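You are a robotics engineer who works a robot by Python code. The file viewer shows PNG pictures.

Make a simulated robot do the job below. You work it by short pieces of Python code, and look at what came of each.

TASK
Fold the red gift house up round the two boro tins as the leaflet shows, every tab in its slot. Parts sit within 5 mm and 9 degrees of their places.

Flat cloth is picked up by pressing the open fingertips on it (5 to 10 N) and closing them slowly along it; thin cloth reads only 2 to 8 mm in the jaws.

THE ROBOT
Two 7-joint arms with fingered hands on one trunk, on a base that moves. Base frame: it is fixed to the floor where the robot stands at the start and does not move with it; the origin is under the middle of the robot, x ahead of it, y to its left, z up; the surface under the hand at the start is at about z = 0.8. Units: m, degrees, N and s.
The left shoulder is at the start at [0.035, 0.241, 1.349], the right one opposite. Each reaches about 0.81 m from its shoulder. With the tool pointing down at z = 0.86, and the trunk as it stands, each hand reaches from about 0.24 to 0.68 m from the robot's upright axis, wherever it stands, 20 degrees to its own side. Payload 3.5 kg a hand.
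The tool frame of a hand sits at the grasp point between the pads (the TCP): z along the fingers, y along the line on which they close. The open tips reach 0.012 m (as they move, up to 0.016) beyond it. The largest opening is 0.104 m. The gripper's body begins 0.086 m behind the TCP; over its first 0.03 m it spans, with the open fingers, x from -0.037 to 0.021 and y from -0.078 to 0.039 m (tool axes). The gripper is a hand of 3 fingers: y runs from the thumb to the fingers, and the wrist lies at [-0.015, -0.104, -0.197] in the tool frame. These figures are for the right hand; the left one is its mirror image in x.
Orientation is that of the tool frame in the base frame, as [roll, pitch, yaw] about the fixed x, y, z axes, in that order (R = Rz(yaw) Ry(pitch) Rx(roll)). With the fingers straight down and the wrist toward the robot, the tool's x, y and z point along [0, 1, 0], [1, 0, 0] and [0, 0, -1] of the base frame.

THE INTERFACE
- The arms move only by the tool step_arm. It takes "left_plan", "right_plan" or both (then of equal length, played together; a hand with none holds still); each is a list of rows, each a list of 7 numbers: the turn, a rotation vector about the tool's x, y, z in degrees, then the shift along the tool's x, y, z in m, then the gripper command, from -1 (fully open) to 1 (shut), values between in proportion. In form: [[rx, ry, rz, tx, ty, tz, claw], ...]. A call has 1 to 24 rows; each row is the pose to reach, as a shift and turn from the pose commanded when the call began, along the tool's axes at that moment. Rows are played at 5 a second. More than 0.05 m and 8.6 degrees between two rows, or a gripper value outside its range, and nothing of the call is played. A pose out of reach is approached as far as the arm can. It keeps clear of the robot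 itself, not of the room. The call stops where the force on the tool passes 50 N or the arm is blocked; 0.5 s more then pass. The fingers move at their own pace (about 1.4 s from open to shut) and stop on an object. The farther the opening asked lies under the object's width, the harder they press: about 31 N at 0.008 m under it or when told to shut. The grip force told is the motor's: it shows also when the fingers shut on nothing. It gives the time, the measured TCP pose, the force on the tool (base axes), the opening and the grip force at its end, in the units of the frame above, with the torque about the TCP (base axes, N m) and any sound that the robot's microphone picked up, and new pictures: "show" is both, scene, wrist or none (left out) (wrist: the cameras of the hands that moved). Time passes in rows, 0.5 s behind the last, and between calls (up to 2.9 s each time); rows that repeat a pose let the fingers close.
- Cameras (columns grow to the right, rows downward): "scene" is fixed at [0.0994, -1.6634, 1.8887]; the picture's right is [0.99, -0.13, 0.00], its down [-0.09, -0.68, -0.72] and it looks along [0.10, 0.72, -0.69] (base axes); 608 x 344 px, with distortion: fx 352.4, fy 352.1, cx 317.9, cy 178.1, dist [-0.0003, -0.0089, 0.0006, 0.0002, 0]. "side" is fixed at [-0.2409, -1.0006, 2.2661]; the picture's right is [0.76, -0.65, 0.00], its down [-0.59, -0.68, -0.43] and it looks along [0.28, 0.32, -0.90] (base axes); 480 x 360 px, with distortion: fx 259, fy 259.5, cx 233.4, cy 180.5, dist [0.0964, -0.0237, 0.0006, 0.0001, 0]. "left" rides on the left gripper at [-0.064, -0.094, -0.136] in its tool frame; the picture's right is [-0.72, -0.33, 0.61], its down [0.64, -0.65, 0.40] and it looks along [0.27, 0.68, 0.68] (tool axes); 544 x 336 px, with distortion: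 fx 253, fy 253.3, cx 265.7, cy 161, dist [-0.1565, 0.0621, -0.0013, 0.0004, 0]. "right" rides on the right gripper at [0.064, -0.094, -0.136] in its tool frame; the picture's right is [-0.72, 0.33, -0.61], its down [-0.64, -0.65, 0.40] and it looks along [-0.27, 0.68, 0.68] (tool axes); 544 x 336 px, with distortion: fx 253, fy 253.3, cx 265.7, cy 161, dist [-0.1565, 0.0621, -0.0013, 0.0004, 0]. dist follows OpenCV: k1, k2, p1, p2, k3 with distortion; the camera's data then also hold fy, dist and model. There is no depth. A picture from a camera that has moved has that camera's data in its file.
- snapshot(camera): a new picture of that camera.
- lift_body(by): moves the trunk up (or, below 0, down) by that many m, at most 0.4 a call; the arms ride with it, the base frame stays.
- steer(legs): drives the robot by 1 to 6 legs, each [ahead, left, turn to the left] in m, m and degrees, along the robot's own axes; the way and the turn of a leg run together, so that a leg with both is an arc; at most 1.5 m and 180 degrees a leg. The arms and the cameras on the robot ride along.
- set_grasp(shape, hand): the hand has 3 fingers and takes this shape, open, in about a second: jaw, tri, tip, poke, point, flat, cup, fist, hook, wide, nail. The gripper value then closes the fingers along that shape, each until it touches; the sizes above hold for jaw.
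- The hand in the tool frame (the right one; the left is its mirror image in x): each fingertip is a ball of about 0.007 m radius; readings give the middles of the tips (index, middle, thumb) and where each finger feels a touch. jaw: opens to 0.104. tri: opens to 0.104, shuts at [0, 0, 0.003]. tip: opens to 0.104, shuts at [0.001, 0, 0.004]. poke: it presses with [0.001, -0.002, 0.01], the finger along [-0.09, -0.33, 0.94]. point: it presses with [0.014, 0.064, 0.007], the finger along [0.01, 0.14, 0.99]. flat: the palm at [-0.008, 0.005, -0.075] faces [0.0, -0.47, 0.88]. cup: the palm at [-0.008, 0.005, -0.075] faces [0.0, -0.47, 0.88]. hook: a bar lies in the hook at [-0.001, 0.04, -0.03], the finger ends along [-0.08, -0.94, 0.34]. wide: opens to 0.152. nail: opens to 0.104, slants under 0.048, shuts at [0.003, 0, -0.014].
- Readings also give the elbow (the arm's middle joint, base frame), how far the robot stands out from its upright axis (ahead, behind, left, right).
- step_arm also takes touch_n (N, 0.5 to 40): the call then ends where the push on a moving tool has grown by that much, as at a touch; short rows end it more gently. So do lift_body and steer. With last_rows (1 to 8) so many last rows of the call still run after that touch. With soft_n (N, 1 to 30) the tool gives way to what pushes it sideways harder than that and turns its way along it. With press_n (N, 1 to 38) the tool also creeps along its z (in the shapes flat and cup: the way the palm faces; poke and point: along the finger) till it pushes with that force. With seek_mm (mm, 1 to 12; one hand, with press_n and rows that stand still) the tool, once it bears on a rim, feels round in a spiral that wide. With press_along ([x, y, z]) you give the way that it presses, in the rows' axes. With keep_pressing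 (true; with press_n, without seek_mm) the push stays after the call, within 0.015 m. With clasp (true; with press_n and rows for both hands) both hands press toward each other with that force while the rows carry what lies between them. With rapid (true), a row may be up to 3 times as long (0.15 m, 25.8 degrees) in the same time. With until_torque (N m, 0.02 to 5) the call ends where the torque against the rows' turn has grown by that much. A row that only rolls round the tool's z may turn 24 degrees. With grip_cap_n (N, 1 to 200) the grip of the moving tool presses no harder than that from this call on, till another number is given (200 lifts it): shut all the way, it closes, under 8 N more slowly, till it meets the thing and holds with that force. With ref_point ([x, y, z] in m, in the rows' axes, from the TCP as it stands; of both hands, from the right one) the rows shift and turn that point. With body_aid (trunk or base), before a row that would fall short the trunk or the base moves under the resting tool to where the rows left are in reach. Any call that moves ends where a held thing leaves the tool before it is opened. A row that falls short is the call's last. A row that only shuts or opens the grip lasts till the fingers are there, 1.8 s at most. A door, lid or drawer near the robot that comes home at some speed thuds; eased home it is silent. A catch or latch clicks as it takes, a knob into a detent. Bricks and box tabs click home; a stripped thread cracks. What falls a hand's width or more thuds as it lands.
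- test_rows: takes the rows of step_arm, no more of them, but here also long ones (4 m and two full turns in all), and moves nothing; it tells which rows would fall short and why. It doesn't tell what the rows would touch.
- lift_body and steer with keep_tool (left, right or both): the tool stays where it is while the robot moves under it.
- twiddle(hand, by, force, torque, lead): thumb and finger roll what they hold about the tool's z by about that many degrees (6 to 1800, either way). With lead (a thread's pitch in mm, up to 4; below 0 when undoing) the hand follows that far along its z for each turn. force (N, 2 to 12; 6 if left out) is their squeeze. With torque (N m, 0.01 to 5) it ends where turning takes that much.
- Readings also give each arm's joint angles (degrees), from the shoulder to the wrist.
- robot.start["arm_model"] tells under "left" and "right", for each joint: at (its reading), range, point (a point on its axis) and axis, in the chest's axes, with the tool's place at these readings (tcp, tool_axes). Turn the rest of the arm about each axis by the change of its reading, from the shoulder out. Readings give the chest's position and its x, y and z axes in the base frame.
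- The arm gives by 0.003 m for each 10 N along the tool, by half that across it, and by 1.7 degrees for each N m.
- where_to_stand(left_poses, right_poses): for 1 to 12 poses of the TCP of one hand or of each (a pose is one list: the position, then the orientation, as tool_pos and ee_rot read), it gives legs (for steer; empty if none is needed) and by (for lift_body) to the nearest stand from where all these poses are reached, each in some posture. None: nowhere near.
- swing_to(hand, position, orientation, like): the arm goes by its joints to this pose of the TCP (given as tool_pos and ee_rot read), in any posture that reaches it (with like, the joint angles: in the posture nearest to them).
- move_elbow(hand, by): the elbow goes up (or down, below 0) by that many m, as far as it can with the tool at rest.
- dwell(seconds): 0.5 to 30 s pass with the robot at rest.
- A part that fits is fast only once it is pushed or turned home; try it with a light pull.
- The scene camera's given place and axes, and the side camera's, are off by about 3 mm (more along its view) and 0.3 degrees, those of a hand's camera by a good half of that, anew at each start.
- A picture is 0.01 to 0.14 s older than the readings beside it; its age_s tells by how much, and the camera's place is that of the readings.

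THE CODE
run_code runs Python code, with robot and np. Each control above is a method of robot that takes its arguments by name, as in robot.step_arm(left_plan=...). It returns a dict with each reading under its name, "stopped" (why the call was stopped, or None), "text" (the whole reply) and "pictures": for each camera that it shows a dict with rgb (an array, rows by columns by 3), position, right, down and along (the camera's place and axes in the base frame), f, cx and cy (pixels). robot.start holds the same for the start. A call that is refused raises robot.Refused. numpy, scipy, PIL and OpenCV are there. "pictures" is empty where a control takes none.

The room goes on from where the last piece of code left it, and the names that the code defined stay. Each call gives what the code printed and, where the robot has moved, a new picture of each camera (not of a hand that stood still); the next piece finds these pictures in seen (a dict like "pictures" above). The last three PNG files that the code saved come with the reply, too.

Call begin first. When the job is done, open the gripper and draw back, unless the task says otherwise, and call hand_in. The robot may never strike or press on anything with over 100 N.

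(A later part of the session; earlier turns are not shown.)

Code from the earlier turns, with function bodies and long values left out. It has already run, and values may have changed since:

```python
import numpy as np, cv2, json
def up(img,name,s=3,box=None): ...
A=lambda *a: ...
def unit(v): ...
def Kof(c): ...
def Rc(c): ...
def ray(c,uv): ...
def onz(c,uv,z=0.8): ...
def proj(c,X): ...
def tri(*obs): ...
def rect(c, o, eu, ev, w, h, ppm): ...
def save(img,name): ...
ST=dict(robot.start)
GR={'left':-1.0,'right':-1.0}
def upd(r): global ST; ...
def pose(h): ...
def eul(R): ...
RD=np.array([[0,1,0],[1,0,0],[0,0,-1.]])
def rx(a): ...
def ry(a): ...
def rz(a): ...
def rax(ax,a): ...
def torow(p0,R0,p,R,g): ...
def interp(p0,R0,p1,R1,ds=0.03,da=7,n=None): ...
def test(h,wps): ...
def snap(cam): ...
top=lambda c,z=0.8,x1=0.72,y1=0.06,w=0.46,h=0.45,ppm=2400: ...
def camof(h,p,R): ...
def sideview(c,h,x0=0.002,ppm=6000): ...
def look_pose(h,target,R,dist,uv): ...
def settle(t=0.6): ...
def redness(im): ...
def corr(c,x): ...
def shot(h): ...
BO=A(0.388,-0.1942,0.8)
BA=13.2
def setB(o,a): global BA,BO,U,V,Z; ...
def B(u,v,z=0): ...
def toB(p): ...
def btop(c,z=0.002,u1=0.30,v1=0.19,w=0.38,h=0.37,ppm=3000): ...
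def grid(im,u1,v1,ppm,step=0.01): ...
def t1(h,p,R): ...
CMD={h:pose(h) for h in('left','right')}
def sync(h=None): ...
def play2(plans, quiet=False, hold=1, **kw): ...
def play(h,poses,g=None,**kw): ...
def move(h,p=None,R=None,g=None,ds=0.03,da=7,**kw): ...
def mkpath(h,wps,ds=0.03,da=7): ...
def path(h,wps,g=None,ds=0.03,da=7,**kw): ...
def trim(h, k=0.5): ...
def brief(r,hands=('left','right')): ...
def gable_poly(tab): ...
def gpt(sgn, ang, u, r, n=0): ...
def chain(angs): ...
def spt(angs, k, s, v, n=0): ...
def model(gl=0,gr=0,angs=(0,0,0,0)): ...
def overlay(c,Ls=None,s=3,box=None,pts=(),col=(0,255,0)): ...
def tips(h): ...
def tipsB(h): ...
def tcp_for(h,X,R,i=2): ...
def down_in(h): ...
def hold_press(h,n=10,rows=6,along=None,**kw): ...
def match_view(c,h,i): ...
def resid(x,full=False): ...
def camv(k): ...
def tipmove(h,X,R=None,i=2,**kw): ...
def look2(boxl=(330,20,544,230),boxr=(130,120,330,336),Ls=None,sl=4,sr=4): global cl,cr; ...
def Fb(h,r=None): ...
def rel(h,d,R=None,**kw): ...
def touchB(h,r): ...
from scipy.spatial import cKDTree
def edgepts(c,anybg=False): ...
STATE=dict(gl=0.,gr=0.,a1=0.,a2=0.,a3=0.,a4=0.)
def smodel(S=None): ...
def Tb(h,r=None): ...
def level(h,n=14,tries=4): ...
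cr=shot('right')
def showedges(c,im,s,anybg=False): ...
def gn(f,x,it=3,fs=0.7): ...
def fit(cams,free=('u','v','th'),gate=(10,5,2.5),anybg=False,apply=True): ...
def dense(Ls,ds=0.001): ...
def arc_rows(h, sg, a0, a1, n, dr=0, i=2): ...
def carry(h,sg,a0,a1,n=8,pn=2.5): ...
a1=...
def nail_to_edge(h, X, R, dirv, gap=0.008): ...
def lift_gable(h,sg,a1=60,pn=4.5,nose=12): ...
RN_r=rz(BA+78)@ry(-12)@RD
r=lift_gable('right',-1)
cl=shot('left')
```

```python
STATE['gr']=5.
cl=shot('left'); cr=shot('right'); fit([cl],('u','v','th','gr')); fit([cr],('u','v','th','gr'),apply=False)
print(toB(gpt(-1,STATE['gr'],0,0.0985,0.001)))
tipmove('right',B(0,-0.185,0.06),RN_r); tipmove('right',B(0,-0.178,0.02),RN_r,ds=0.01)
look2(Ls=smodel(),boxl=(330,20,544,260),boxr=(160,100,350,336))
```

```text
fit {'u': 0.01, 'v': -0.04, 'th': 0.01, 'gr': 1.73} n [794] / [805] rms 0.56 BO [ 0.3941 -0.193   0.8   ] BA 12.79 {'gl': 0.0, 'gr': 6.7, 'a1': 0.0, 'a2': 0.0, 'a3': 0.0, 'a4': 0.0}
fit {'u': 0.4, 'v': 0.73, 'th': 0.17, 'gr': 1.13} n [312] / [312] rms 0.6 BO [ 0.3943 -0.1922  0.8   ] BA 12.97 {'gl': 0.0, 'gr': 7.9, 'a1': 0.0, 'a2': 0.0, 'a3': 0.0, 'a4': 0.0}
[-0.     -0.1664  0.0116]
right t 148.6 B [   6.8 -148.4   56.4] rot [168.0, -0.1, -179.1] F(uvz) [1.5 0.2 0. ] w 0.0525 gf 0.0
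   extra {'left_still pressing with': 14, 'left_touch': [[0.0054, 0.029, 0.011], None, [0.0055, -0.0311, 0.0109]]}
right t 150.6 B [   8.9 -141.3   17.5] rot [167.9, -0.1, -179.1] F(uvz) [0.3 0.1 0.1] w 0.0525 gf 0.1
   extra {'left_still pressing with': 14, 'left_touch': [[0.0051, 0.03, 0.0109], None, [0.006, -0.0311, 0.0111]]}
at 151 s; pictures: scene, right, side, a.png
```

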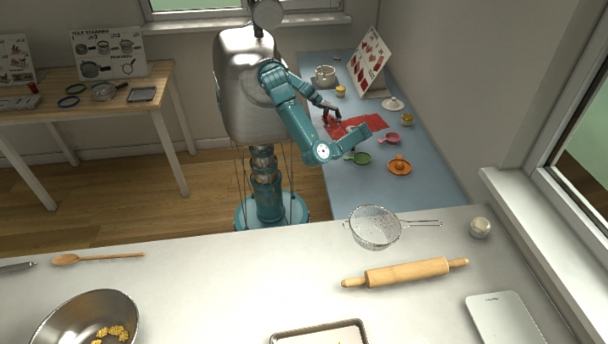

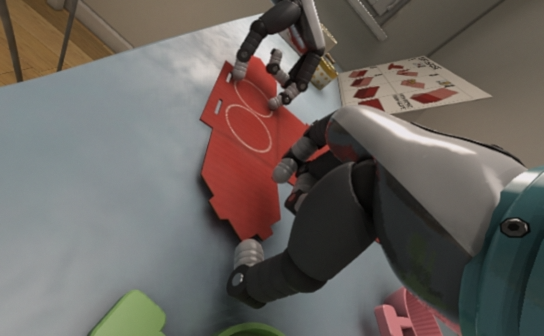

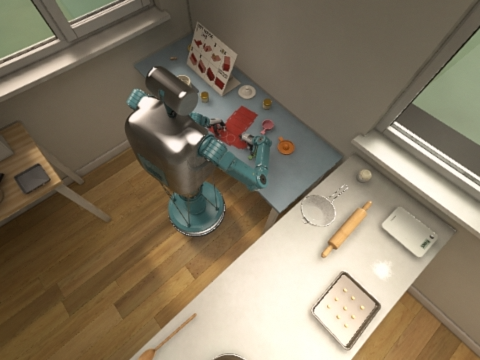

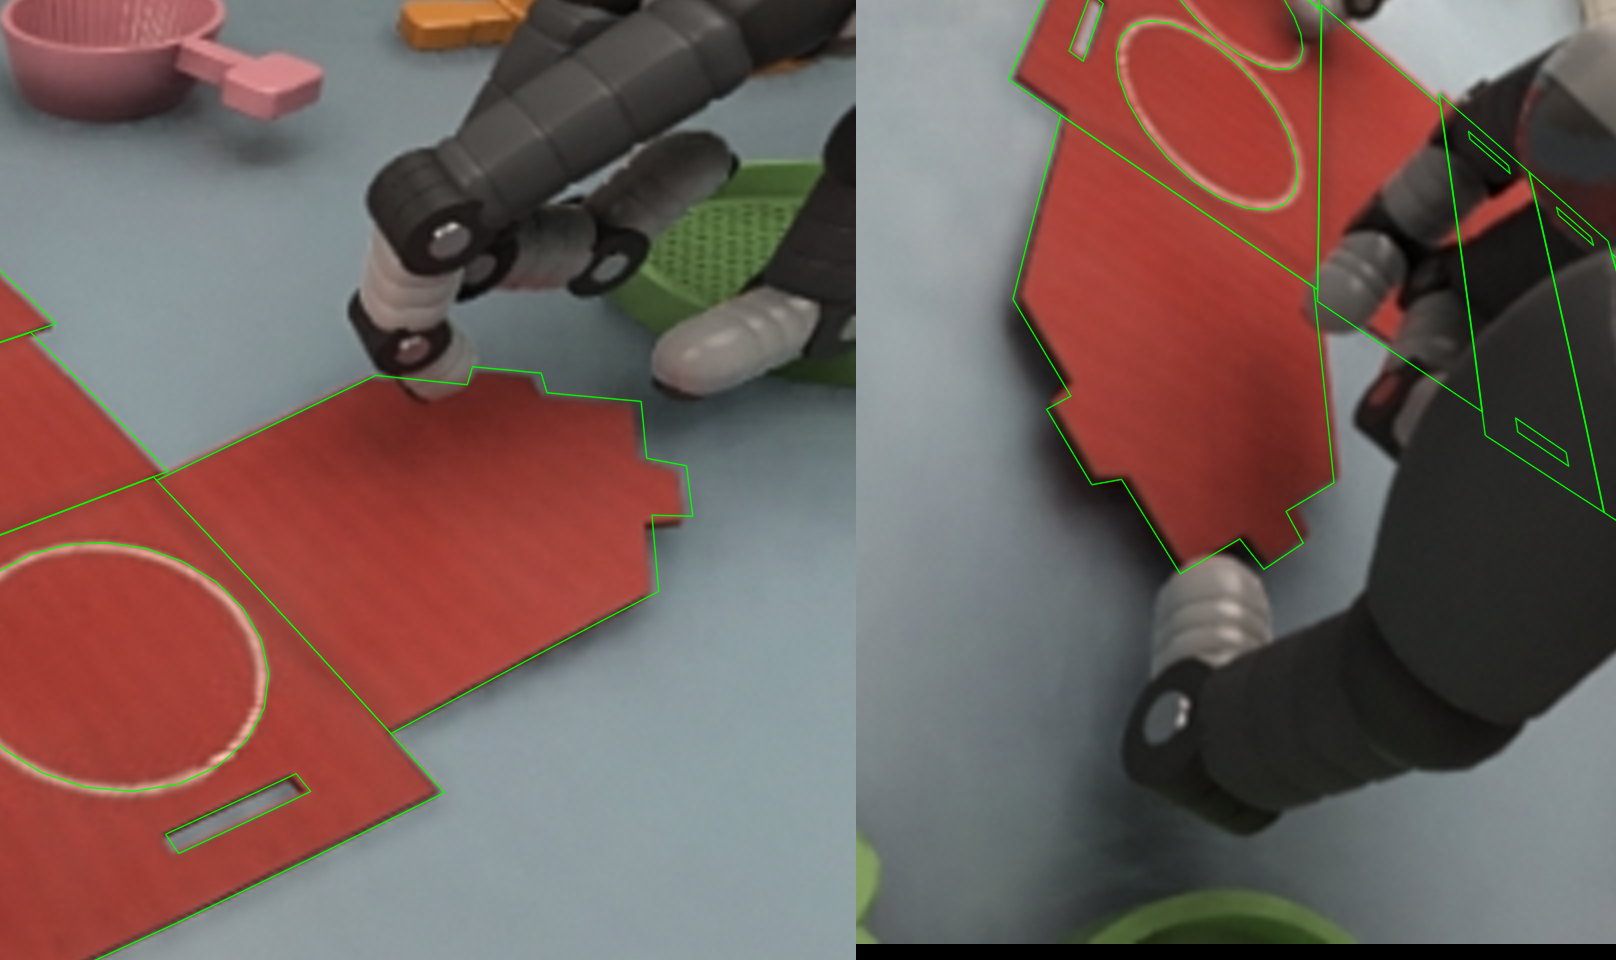

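```python
cl=shot('left'); fit([cl],('u','v','th','gr'))
h='right'
tipmove(h,B(0,-0.178,0.0125),ds=0.004,quiet=True)
r=tipmove(h,B(0,-0.178,0.004),ds=0.001,touch_n=1.8,quiet=True); print('down',r['stopped'] is not None,tipsB(h)[2],Fb(h,r))
r=move(h,CMD[h][0]+V*0.012,ds=0.001,touch_n=3,quiet=True); print('edge',r['stopped'] is not None,tipsB(h)[2],Fb(h,r),touchB(h,r))
look2(Ls=smodel(),boxl=(400,60,544,200),boxr=(190,170,300,310),sl=6,sr=6)
```

```text
fit {'u': 0.17, 'v': 0.67, 'th': 0.13, 'gr': -0.43} n [763] / [773] rms 0.56 BO [ 0.3941 -0.1923  0.8   ] BA 12.92 {'gl': 0.0, 'gr': 6.3, 'a1': 0.0, 'a2': 0.0, 'a3': 0.0, 'a4': 0.0}
down True [   0.8 -177.7    6.9] [-0.1 -1.1  0.8]
edge False [   0.5 -165.8    8. ] [-0.  -0.1 -0.2] []
at 157 s; pictures: scene, right, side, a.png
```

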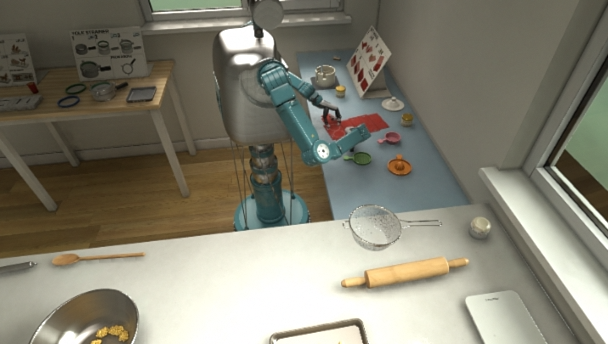

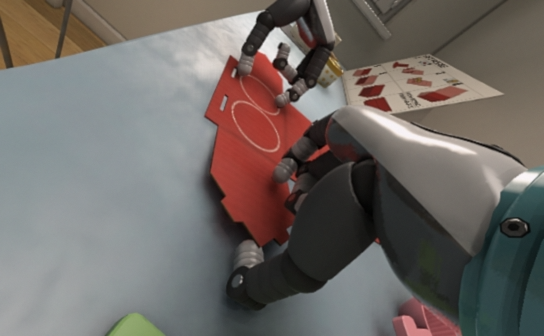

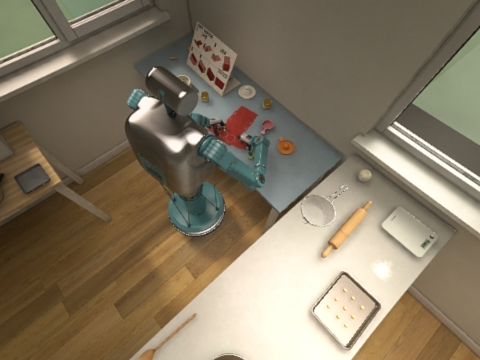

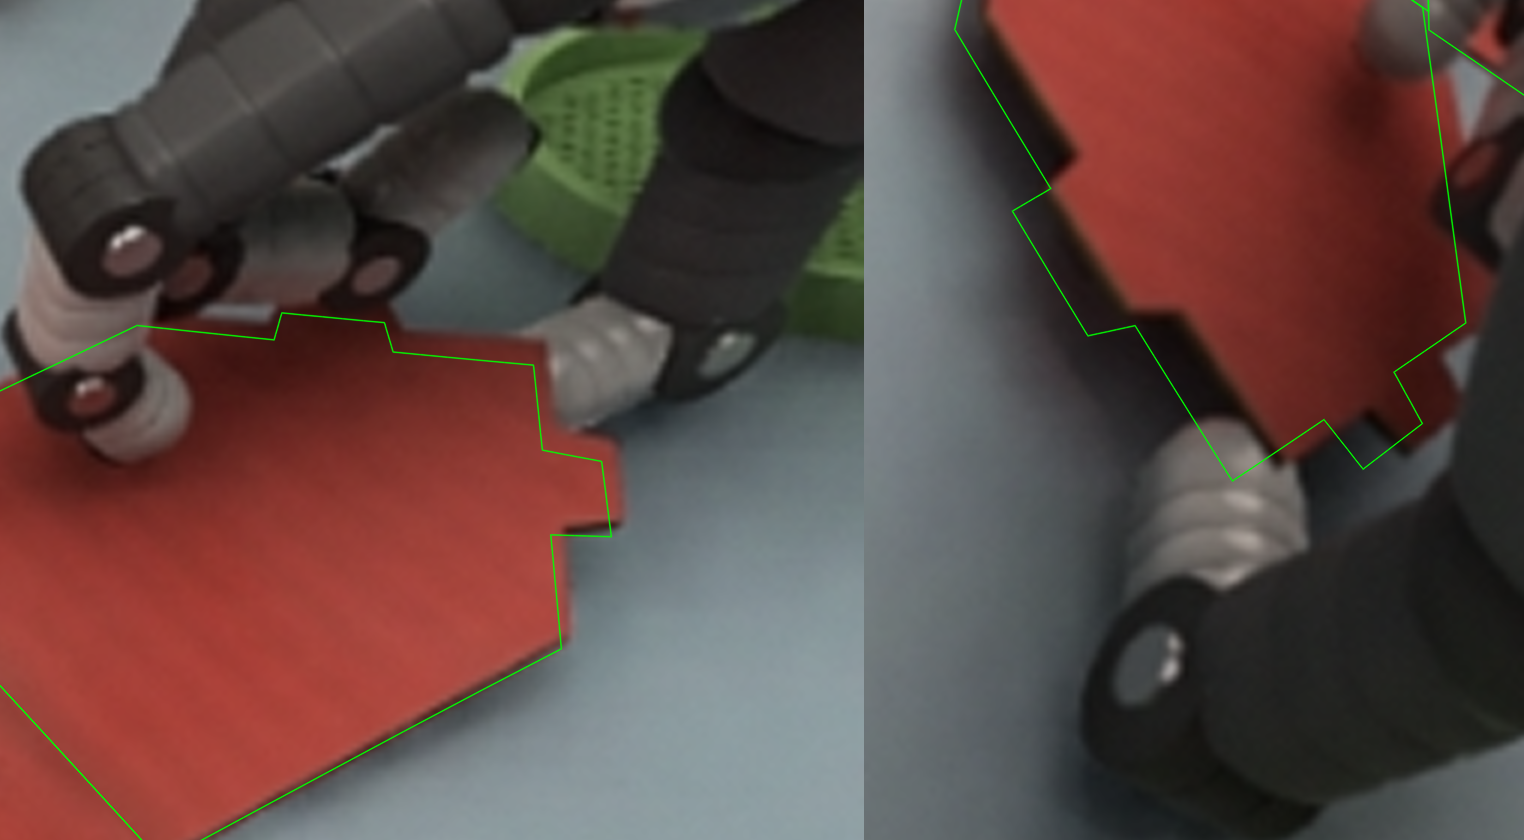

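```python
def push_arc(h,sg,a0,a1,r=0.085,step=4,i=2,n=0.008,u=0,R=None,**kw):
    R=CMD[h][1] if R is None else R
    k=max(1,int(np.ceil(abs(a1-a0)/step)))
    rows=[(tcp_for(h,gpt(sg,a,u,r,n),R,i),R) for a in np.linspace(a0,a1,k+1)[1:]]
    r_=play(h,rows,quiet=True,**kw); print('arc',a1,r_['stopped'],tipsB(h)[i],Fb(h,r_),touchB(h,r_)); return r_
h='right'
tipmove(h,gpt(-1,15,0,0.09,0.008),ds=0.003,quiet=True)
push_arc(h,-1,15,50,touch_n=5)
STATE['gr']=50.; cl=shot('left'); fit([cl],('u','v','th','gr'))
push_arc(h,-1,50,90,touch_n=5,hold=4)
STATE['gr']=90.; cl=shot('left'); fit([cl],('u','v','th','gr'))
im1=overlay(cl,smodel(),3,(280,0,544,280))
push_arc(h,-1,90,50)
STATE['gr']=68.; cl=shot('left'); fit([cl],('u','v','th','gr'),gate=(25,10,5,2.5))
save(np.hstack([im1,overlay(cl,smodel(),3,(280,0,544,280))]),'a.png')
```

```text
arc 50 None [   0.6 -130.5   61.6] [ 0.2  0.3 -0.9] [None, None, [1.3, -124.2, 66.3]]
fit {'u': 0.17, 'v': -0.08, 'th': -0.07, 'gr': 0.18} n [751] / [769] rms 0.49 BO [ 0.3943 -0.1923  0.8   ] BA 12.85 {'gl': 0.0, 'gr': 50.2, 'a1': 0.0, 'a2': 0.0, 'a3': 0.0, 'a4': 0.0}
arc 90 None [ -0.5 -75.8  85.1] [-0.1 -0.4  0. ] []
fit {'u': -0.08, 'v': -0.1, 'th': -0.01, 'gr': 2.16} n [679] / [690] rms 0.54 BO [ 0.3943 -0.1924  0.8   ] BA 12.84 {'gl': 0.0, 'gr': 92.2, 'a1': 0.0, 'a2': 0.0, 'a3': 0.0, 'a4': 0.0}
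arc 50 None [  -0.2 -130.9   61.2] [-0.8 -0.  -0.8] []
fit {'u': -0.0, 'v': 0.02, 'th': 0.02, 'gr': -8.32} n [714] / [725] rms 0.53 BO [ 0.3942 -0.1924  0.8   ] BA 12.86 {'gl': 0.0, 'gr': 59.7, 'a1': 0.0, 'a2': 0.0, 'a3': 0.0, 'a4': 0.0}
at 167 s; pictures: scene, right, side, a.png
```

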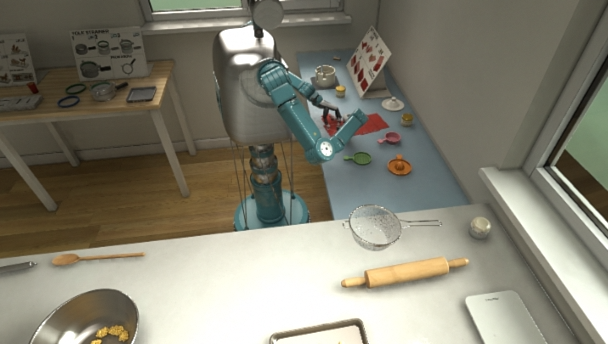

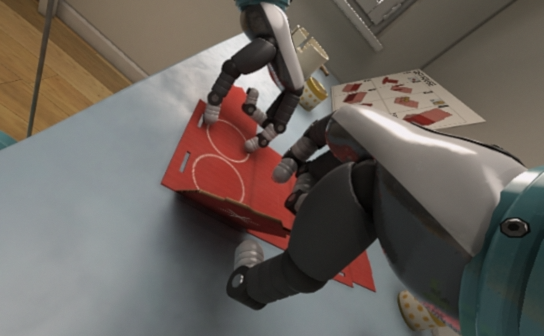

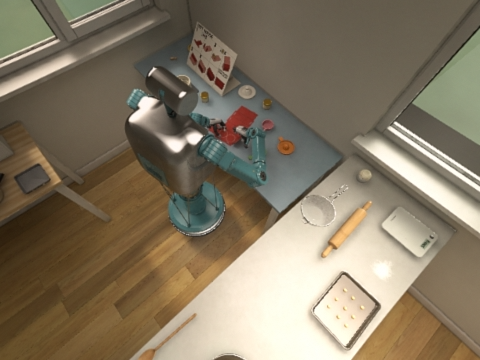

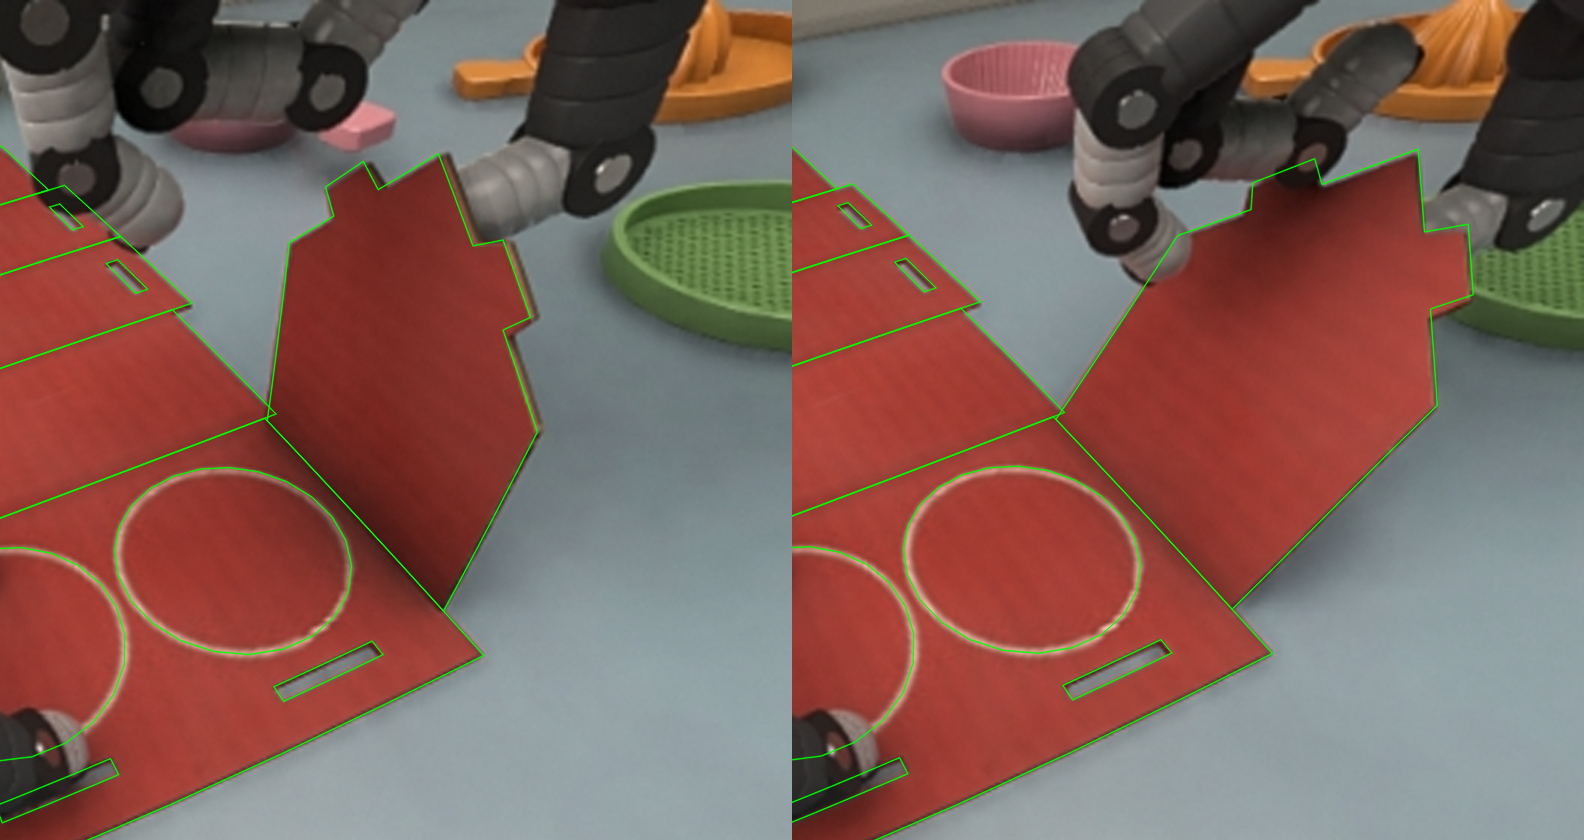

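```python
settle(8); cl=shot('left'); fit([cl],('u','v','th','gr'))
R2=rz(BA+52)@ry(-12)@RD
tipmove(h,gpt(-1,50,0,0.085,0.008),R2,da=5,quiet=True)
push_arc(h,-1,50,117,touch_n=5,hold=4)
STATE['gr']=118.; cl=shot('left'); fit([cl],('u','v','th','gr'))
im1=overlay(cl,smodel(),3,(230,0,544,280))
push_arc(h,-1,117,72)
STATE['gr']=85.; cl=shot('left'); fit([cl],('u','v','th','gr'),gate=(25,10,5,2.5))
save(np.hstack([im1,overlay(cl,smodel(),3,(280,0,544,280))]),'a.png')
```

```text
fit {'u': -1.09, 'v': 0.73, 'th': 0.07, 'gr': -0.65} n [737] / [751] rms 0.64 BO [ 0.393  -0.1919  0.8   ] BA 12.93 {'gl': 0.0, 'gr': 59.0, 'a1': 0.0, 'a2': 0.0, 'a3': 0.0, 'a4': 0.0}
arc 117 None [  0.  -37.6  80.7] [ 0.2 -0.6 -0.1] [None, None, [-1.5, -29.3, 74.8]]
fit {'u': 0.87, 'v': -0.38, 'th': 0.07, 'gr': 1.52} n [490] / [500] rms 0.67 BO [ 0.3939 -0.1921  0.8   ] BA 13.0 {'gl': 0.0, 'gr': 119.5, 'a1': 0.0, 'a2': 0.0, 'a3': 0.0, 'a4': 0.0}
arc 72 None [  -0.7 -101.9   79.8] [0.2 1.  0. ] []
fit {'u': 0.1, 'v': 0.93, 'th': 0.0, 'gr': -3.99} n [761] / [769] rms 0.56 BO [ 0.3938 -0.1912  0.8   ] BA 13.0 {'gl': 0.0, 'gr': 81.0, 'a1': 0.0, 'a2': 0.0, 'a3': 0.0, 'a4': 0.0}
at 185 s; pictures: scene, right, side, a.png
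```

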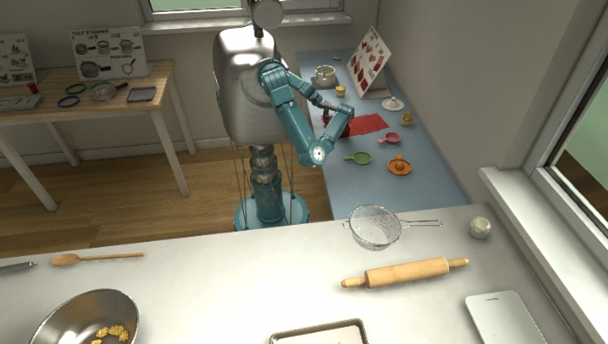

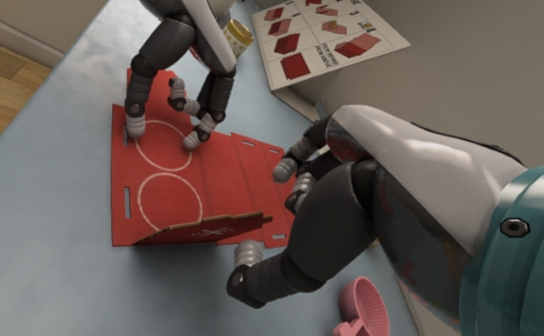

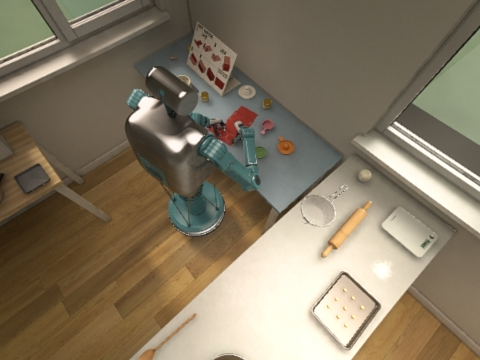

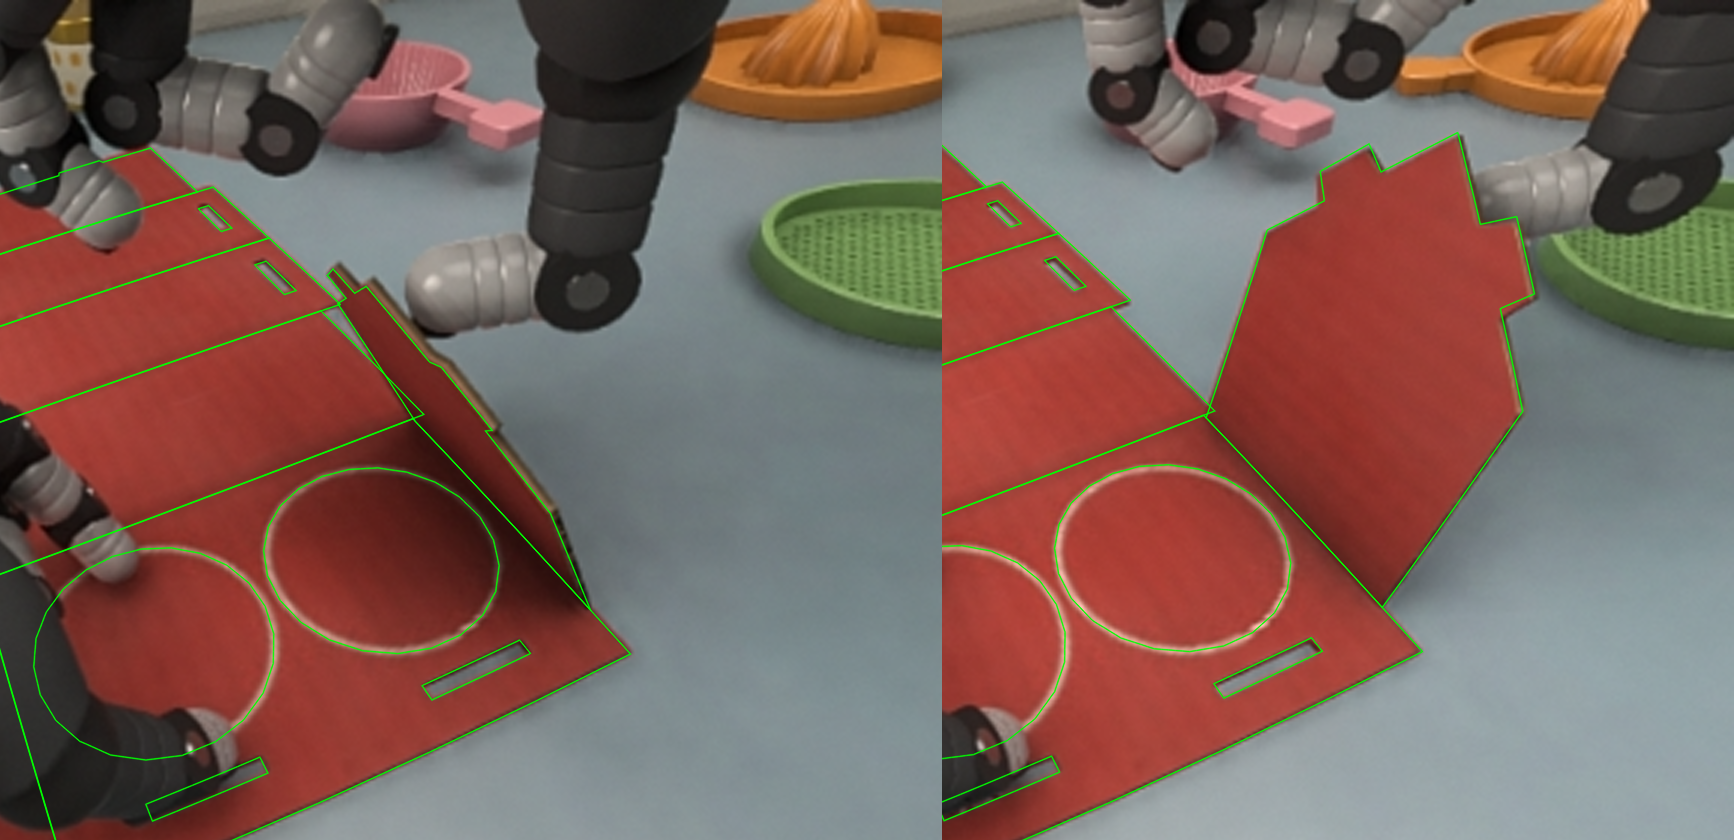

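```python
def meas(keys,cams=('left',),g=(10,5,2.5),**kw):
    global cl,cr
    cs=[]
    for k in cams:
        c=shot(k); cs.append(c)
        if k=='left': cl=c
        if k=='right': cr=c
    return fit(cs,('u','v','th')+tuple(keys),gate=g,**kw)
push_arc(h,-1,72,125,touch_n=5,hold=4)
STATE['gr']=127.; meas(['gr'])
push_arc(h,-1,125,76)
STATE['gr']=87.; meas(['gr'])
for k in range(3):
    settle(10); meas(['gr'])
meas(['gr'],('right',),apply=False)
look2(Ls=smodel(),boxl=(300,0,544,260),boxr=(90,100,330,300),sl=3.5,sr=3.5)
```

```text
arc 125 None [  0.4 -26.3  75.2] [-0.2 -0.1  0.2] [None, None, [-2.0, -19.1, 69.5]]
fit {'u': 0.05, 'v': -1.85, 'th': 0.02, 'gr': 1.77} n [464] / [472] rms 0.46 BO [ 0.3943 -0.193   0.8   ] BA 13.02 {'gl': 0.0, 'gr': 128.8, 'a1': 0.0, 'a2': 0.0, 'a3': 0.0, 'a4': 0.0}
arc 76 None [ -0.2 -96.6  81.6] [-1.1 -0.4  0.5] []
fit {'u': 0.05, 'v': 0.09, 'th': 0.02, 'gr': 4.57} n [702] / [712] rms 0.56 BO [ 0.3943 -0.1929  0.8   ] BA 13.04 {'gl': 0.0, 'gr': 91.6, 'a1': 0.0, 'a2': 0.0, 'a3': 0.0, 'a4': 0.0}
fit {'u': 0.07, 'v': -0.01, 'th': 0.02, 'gr': 0.0} n [732] / [738] rms 0.53 BO [ 0.3944 -0.1929  0.8   ] BA 13.06 {'gl': 0.0, 'gr': 91.6, 'a1': 0.0, 'a2': 0.0, 'a3': 0.0, 'a4': 0.0}
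fit {'u': -0.08, 'v': 0.02, 'th': 0.04, 'gr': -0.24} n [722] / [737] rms 0.58 BO [ 0.3943 -0.1929  0.8   ] BA 13.09 {'gl': 0.0, 'gr': 91.3, 'a1': 0.0, 'a2': 0.0, 'a3': 0.0, 'a4': 0.0}
fit {'u': 0.94, 'v': -0.98, 'th': -0.08, 'gr': 0.1} n [711] / [721] rms 0.73 BO [ 0.3955 -0.1936  0.8   ] BA 13.02 {'gl': 0.0, 'gr': 91.4, 'a1': 0.0, 'a2': 0.0, 'a3': 0.0, 'a4': 0.0}
fit {'u': -0.57, 'v': 2.18, 'th': 0.54, 'gr': -15.12} n [182] / [182] rms 0.53 BO [ 0.3944 -0.1916  0.8   ] BA 13.55 {'gl': 0.0, 'gr': 76.3, 'a1': 0.0, 'a2': 0.0, 'a3': 0.0, 'a4': 0.0}
at 222 s; pictures: scene, right, left, side, a.png
```

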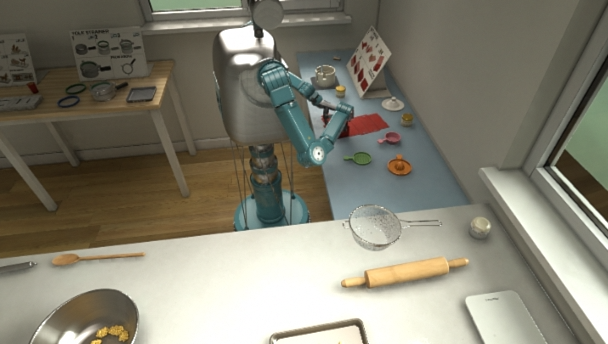

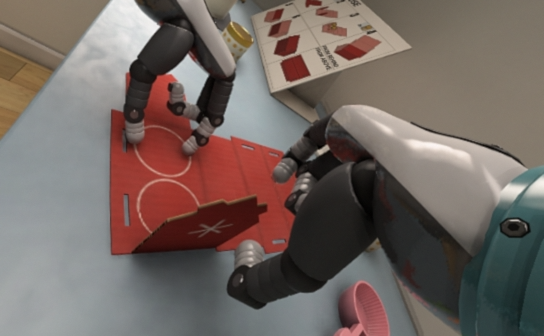

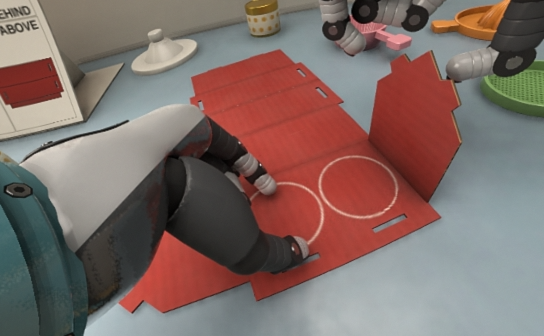

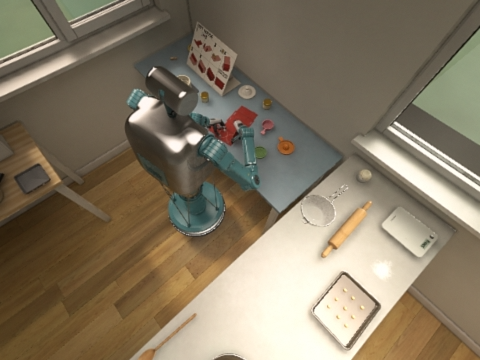

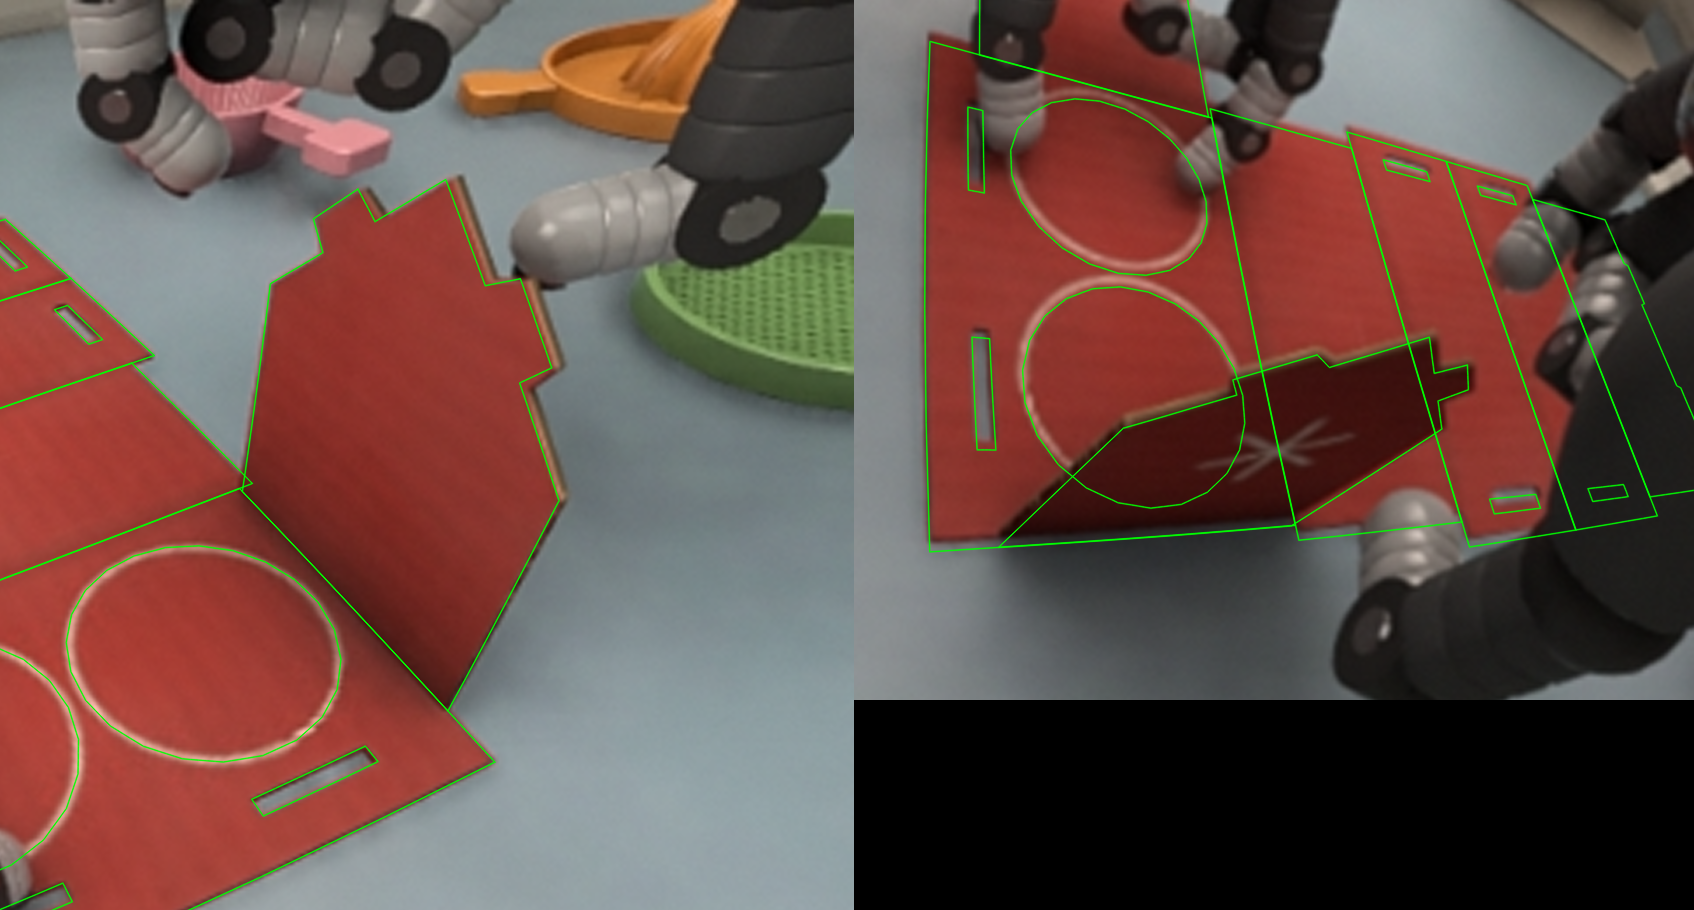

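```python
meas(['gr'])
rel('right',(0,-0.015,0.07),ds=0.015)
move('left',CMD['left'][0]+0.02*Z,ds=0.005); move('left',B(0,0.12,0.13),rz(BA)@RD)
r=upd(robot.set_grasp(shape='nail',hand='left')); GR['left']=-1
r=upd(robot.set_grasp(shape='tip',hand='right')); GR['right']=-1
for yaw,lean in[(90,45),(90,35),(90,25)]:
    R=rax(V,-lean)@rz(BA+yaw)@RD; t1('right',B(-0.032,-0.017,0.012),R)
RN_l=rz(BA-78)@ry(-12)@RD; t1('left',B(0.005,0.14,0.003),RN_l); t1('left',B(0.02,0.0,0.085),rz(BA-52)@ry(-12)@RD)
```

```text
fit {'u': 0.01, 'v': 0.03, 'th': 0.0, 'gr': -0.04} n [718] / [728] rms 0.73 BO [ 0.3955 -0.1936  0.8   ] BA 13.02 {'gl': 0.0, 'gr': 91.4, 'a1': 0.0, 'a2': 0.0, 'a3': 0.0, 'a4': 0.0}
right t 223.6 B [ 20.1 -82.4 148. ] rot [167.7, 0.1, 155.0] F(uvz) [ 0.6 -0.   0.2] w 0.0525 gf 0.1
   extra {'left_still pressing with': 14, 'left_touch': [[0.0041, 0.0286, 0.0111], None, [0.0056, -0.0311, 0.0114]]}
left t 224.7 B [-4.9 37.2 28.4] rot [-179.0, 30.0, 103.9] F(uvz) [-0.  -0.9  0.2] w 0.0404 gf 0.0
left t 226.3 B [ -0.1 117.9 124.2] rot [-179.7, -0.4, 102.8] F(uvz) [-0.8  0.3  0.4] w 0.0408 gf 0.0
right [ 0.368 -0.217  0.812] [ 180.   45. -167.] every row is in reach
right [ 0.368 -0.217  0.812] [-180.   35. -167.] every row is in reach
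right [ 0.368 -0.217  0.812] [-180.   25. -167.] every row is in reach
left [ 0.369 -0.056  0.803] [168.   0.  25.] every row is in reach
left [ 0.415 -0.189  0.885] [168.   0.  51.] every row is in reach
at 230 s; pictures: scene, right, left, side
```

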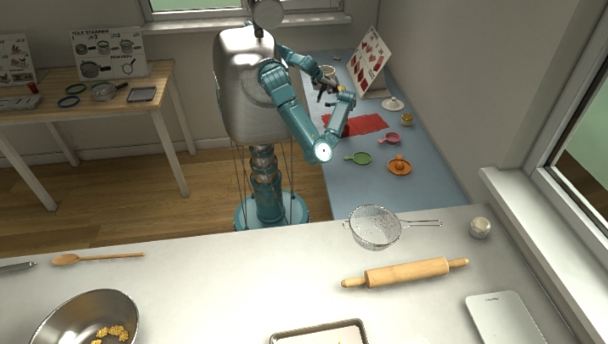

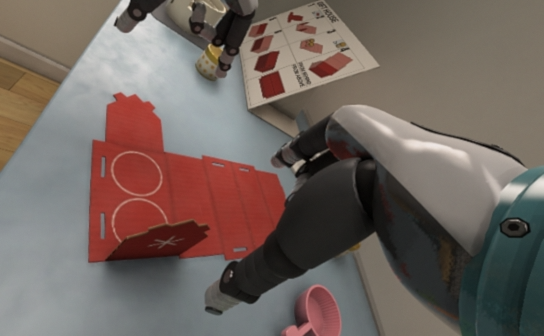

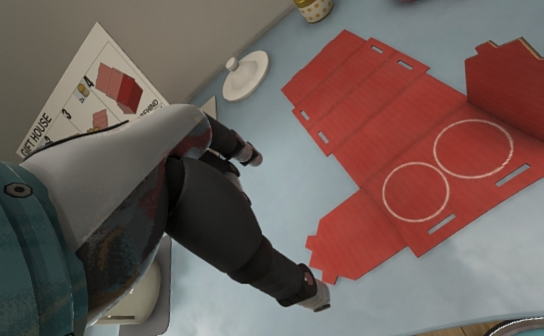

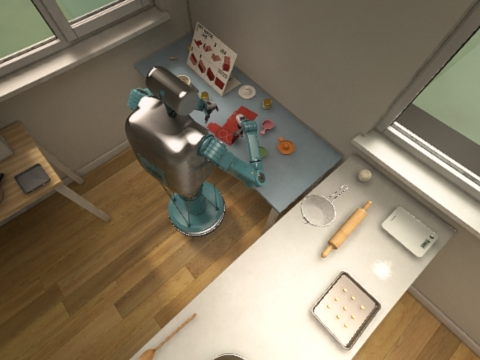

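```python
sync()
meas(['gr'],('left','right'))
RH_r=rax(V,-45)@rz(BA+90)@RD
move('left',B(0.0,0.17,0.10),RN_l,g=0.0)
path('right',[(B(-0.03,-0.02,0.16),rz(BA+90)@RD),(B(-0.04,-0.012,0.14),RH_r),(B(-0.035,-0.012,0.05),RH_r)],g=0.2)
settle(); trim('left'); trim('right'); print(tipsB('right'),tipsB('left'))
meas(['gr'],('left','right'))
look2(Ls=smodel(),boxl=(270,0,544,336),boxr=(0,0,330,336),sl=2.7,sr=2.7)
```

```text
fit {'u': -1.0, 'v': 1.32, 'th': 0.05, 'gr': -0.21} n [616, 312] / [616, 312] rms 0.64 BO [ 0.3942 -0.1925  0.8   ] BA 13.07 {'gl': 0.0, 'gr': 91.2, 'a1': 0.0, 'a2': 0.0, 'a3': 0.0, 'a4': 0.0}
left t 235.7 B [  0.7 170.8 100.5] rot [168.0, 0.3, 24.8] F(uvz) [ 0.9 -0.6  0.1] w 0.0521 gf 0.0
right t 239.7 B [-36.1 -14.1  50.2] rot [-179.5, 45.1, -166.9] F(uvz) [ 0.4  0.5 -0.1] w 0.041 gf 0.0
[[-32.6  13.3  47.8]
 [-63.3 -18.3  90.3]
 [-33.7 -43.2  48.8]] [[  7.  141.9 118. ]
 [  6.8 186.  145.7]
 [ -7.2 203.9 105.7]]
fit {'u': 1.03, 'v': 0.73, 'th': 0.31, 'gr': -2.65} n [390, 196] / [390, 196] rms 0.95 BO [ 0.395  -0.1916  0.8   ] BA 13.38 {'gl': 0.0, 'gr': 88.5, 'a1': 0.0, 'a2': 0.0, 'a3': 0.0, 'a4': 0.0}
at 240 s; pictures: scene, right, left, side, a.png
```

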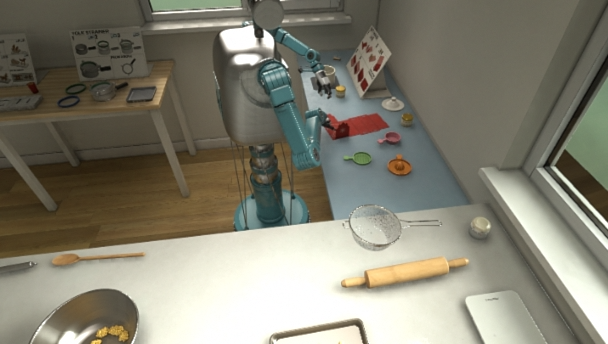

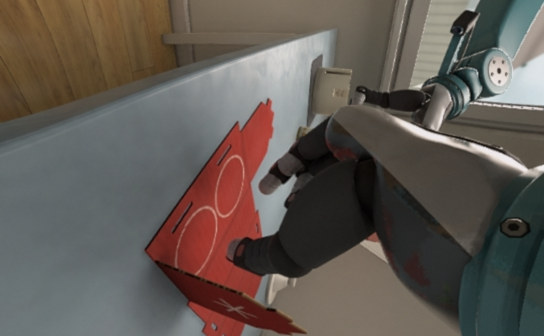

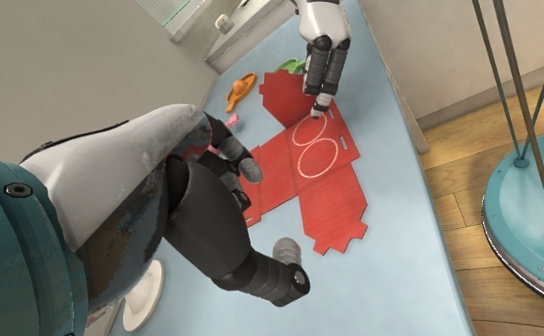

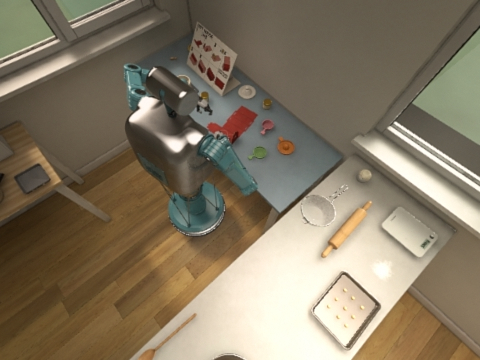

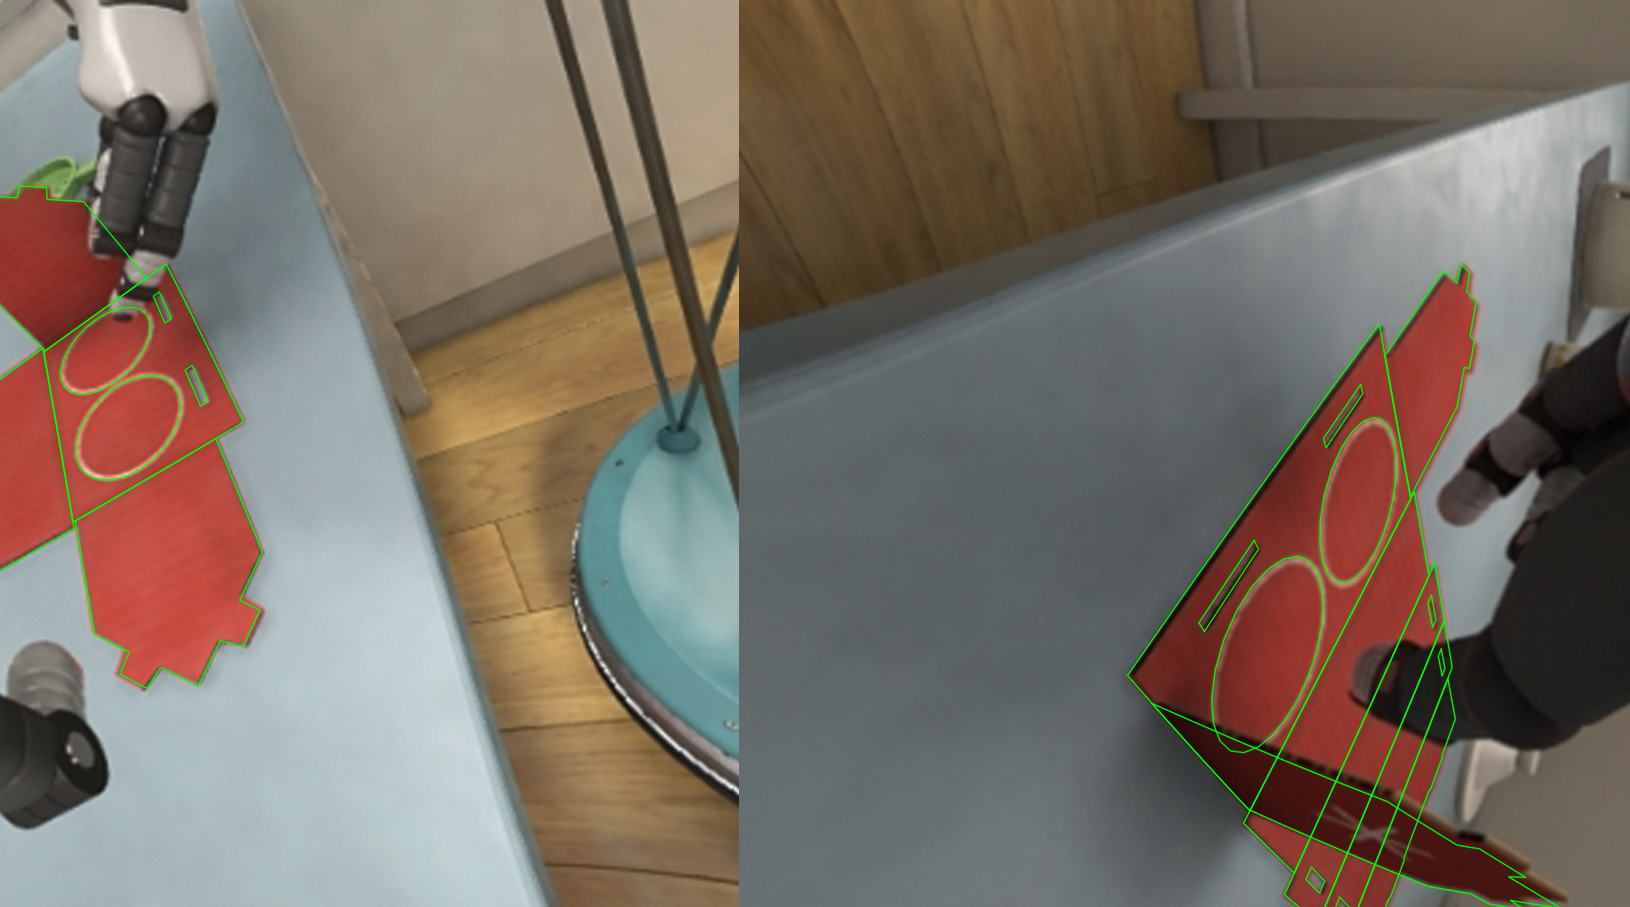

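```python
STATE['gr']=90.7
def level(h,ax,n=14,tries=4):
    for k in range(tries):
        tv=A(ST[h+'_wrist_torque'])@ax
        both=sum(t is not None for t in LAST.get(h+'_touch',[]))>=2
        if abs(tv)<0.2 and both: break
        al=down_in(h); p0,R0=CMD[h]
        a=float(np.clip(tv*2.0,-0.8,0.8))
        row=torow(p0,R0,p0,rax(ax,a)@R0,GR[h])
        r=upd(robot.step_arm(**{h+'_plan':[row]*6},press_n=n,press_along=al,keep_pressing=True)); sync(h)
        print('level',round(a,2),Tb(h),Fb(h,r),touchB(h,r))
def upd(r):
    global ST,LAST
    LAST={k:v for k,v in r.items() if k!='pictures'}
    for k in [k for k in ST if 'mean force' in k or k.endswith('_touch')]: del ST[k]
    ST.update(LAST); return r
RH_r=rax(U,-0.8)@RH_r
move('right',B(-0.029,-0.012,0.020),RH_r,ds=0.01)
r=move('right',B(-0.029,-0.012,0.004),ds=0.001,touch_n=2.5); print(tipsB('right'))
r=hold_press('right',14,10); print(touchB('right',r),Tb('right'))
level('right',U)
meas([],('left',))
look2(Ls=smodel(),boxl=(230,0,544,336),boxr=(60,60,330,336),sl=2.7,sr=3)
```

```text
right t 241.5 B [-29.4 -12.   20.4] rot [-178.8, 44.9, -165.9] F(uvz) [-0.   1.1  0.1] w 0.041 gf 0.1
STOPPED: stopped in row 9 (right hand): the force on the tool changed by as much as was asked; the commanded pose now lies on the row's line, as far along as the tool got
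right t 243.8 B [-29.3 -13.3  13. ] rot [-178.9, 44.9, -166.1] F(uvz) [0.6 0.1 0.6] w 0.0421 gf 0.0
   extra {'right_touch': [[0.0035, 0.0298, 0.0123], None, None], 'stopped in row 9 (right hand)': "the force on the tool changed by as much as was asked; the commanded pose now lies on the row's line, as far along as the tool got"}
[[-25.9  14.1  10.1]
 [-56.5 -17.1  52.9]
 [-26.9 -42.3  11.6]]
right t 246.0 B [-27.7 -12.2  12.2] rot [-179.7, 45.6, -166.5] F(uvz) [-0.  -4.  14.8] w 0.0417 gf 0.1
   extra {'left_mean force': [0.01, 0.0, -0.04], 'right_mean force': [-0.58, -2.32, 12.69], 'right_still pressing with': 14, 'right_touch': [[0.0027, 0.0299, 0.012], None, [0.0033, -0.0319, 0.0116]]}
[[-21.0, 17.6, 1.8], None, [-21.8, -44.2, 1.8]] [ 0.244 -0.099  0.01 ]
level 0.49 [ 0.149 -0.066  0.1  ] [-0.4 -3.4 13.9] [[-20.5, 17.6, 2.1], None, [-21.1, -44.6, 0.9]]
fit {'u': -0.77, 'v': 0.2, 'th': -0.38} n [378] / [378] rms 0.74 BO [ 0.3942 -0.1916  0.8   ] BA 13.0 {'gl': 0.0, 'gr': 90.7, 'a1': 0.0, 'a2': 0.0, 'a3': 0.0, 'a4': 0.0}
at 247 s; pictures: scene, right, side, a.png
```

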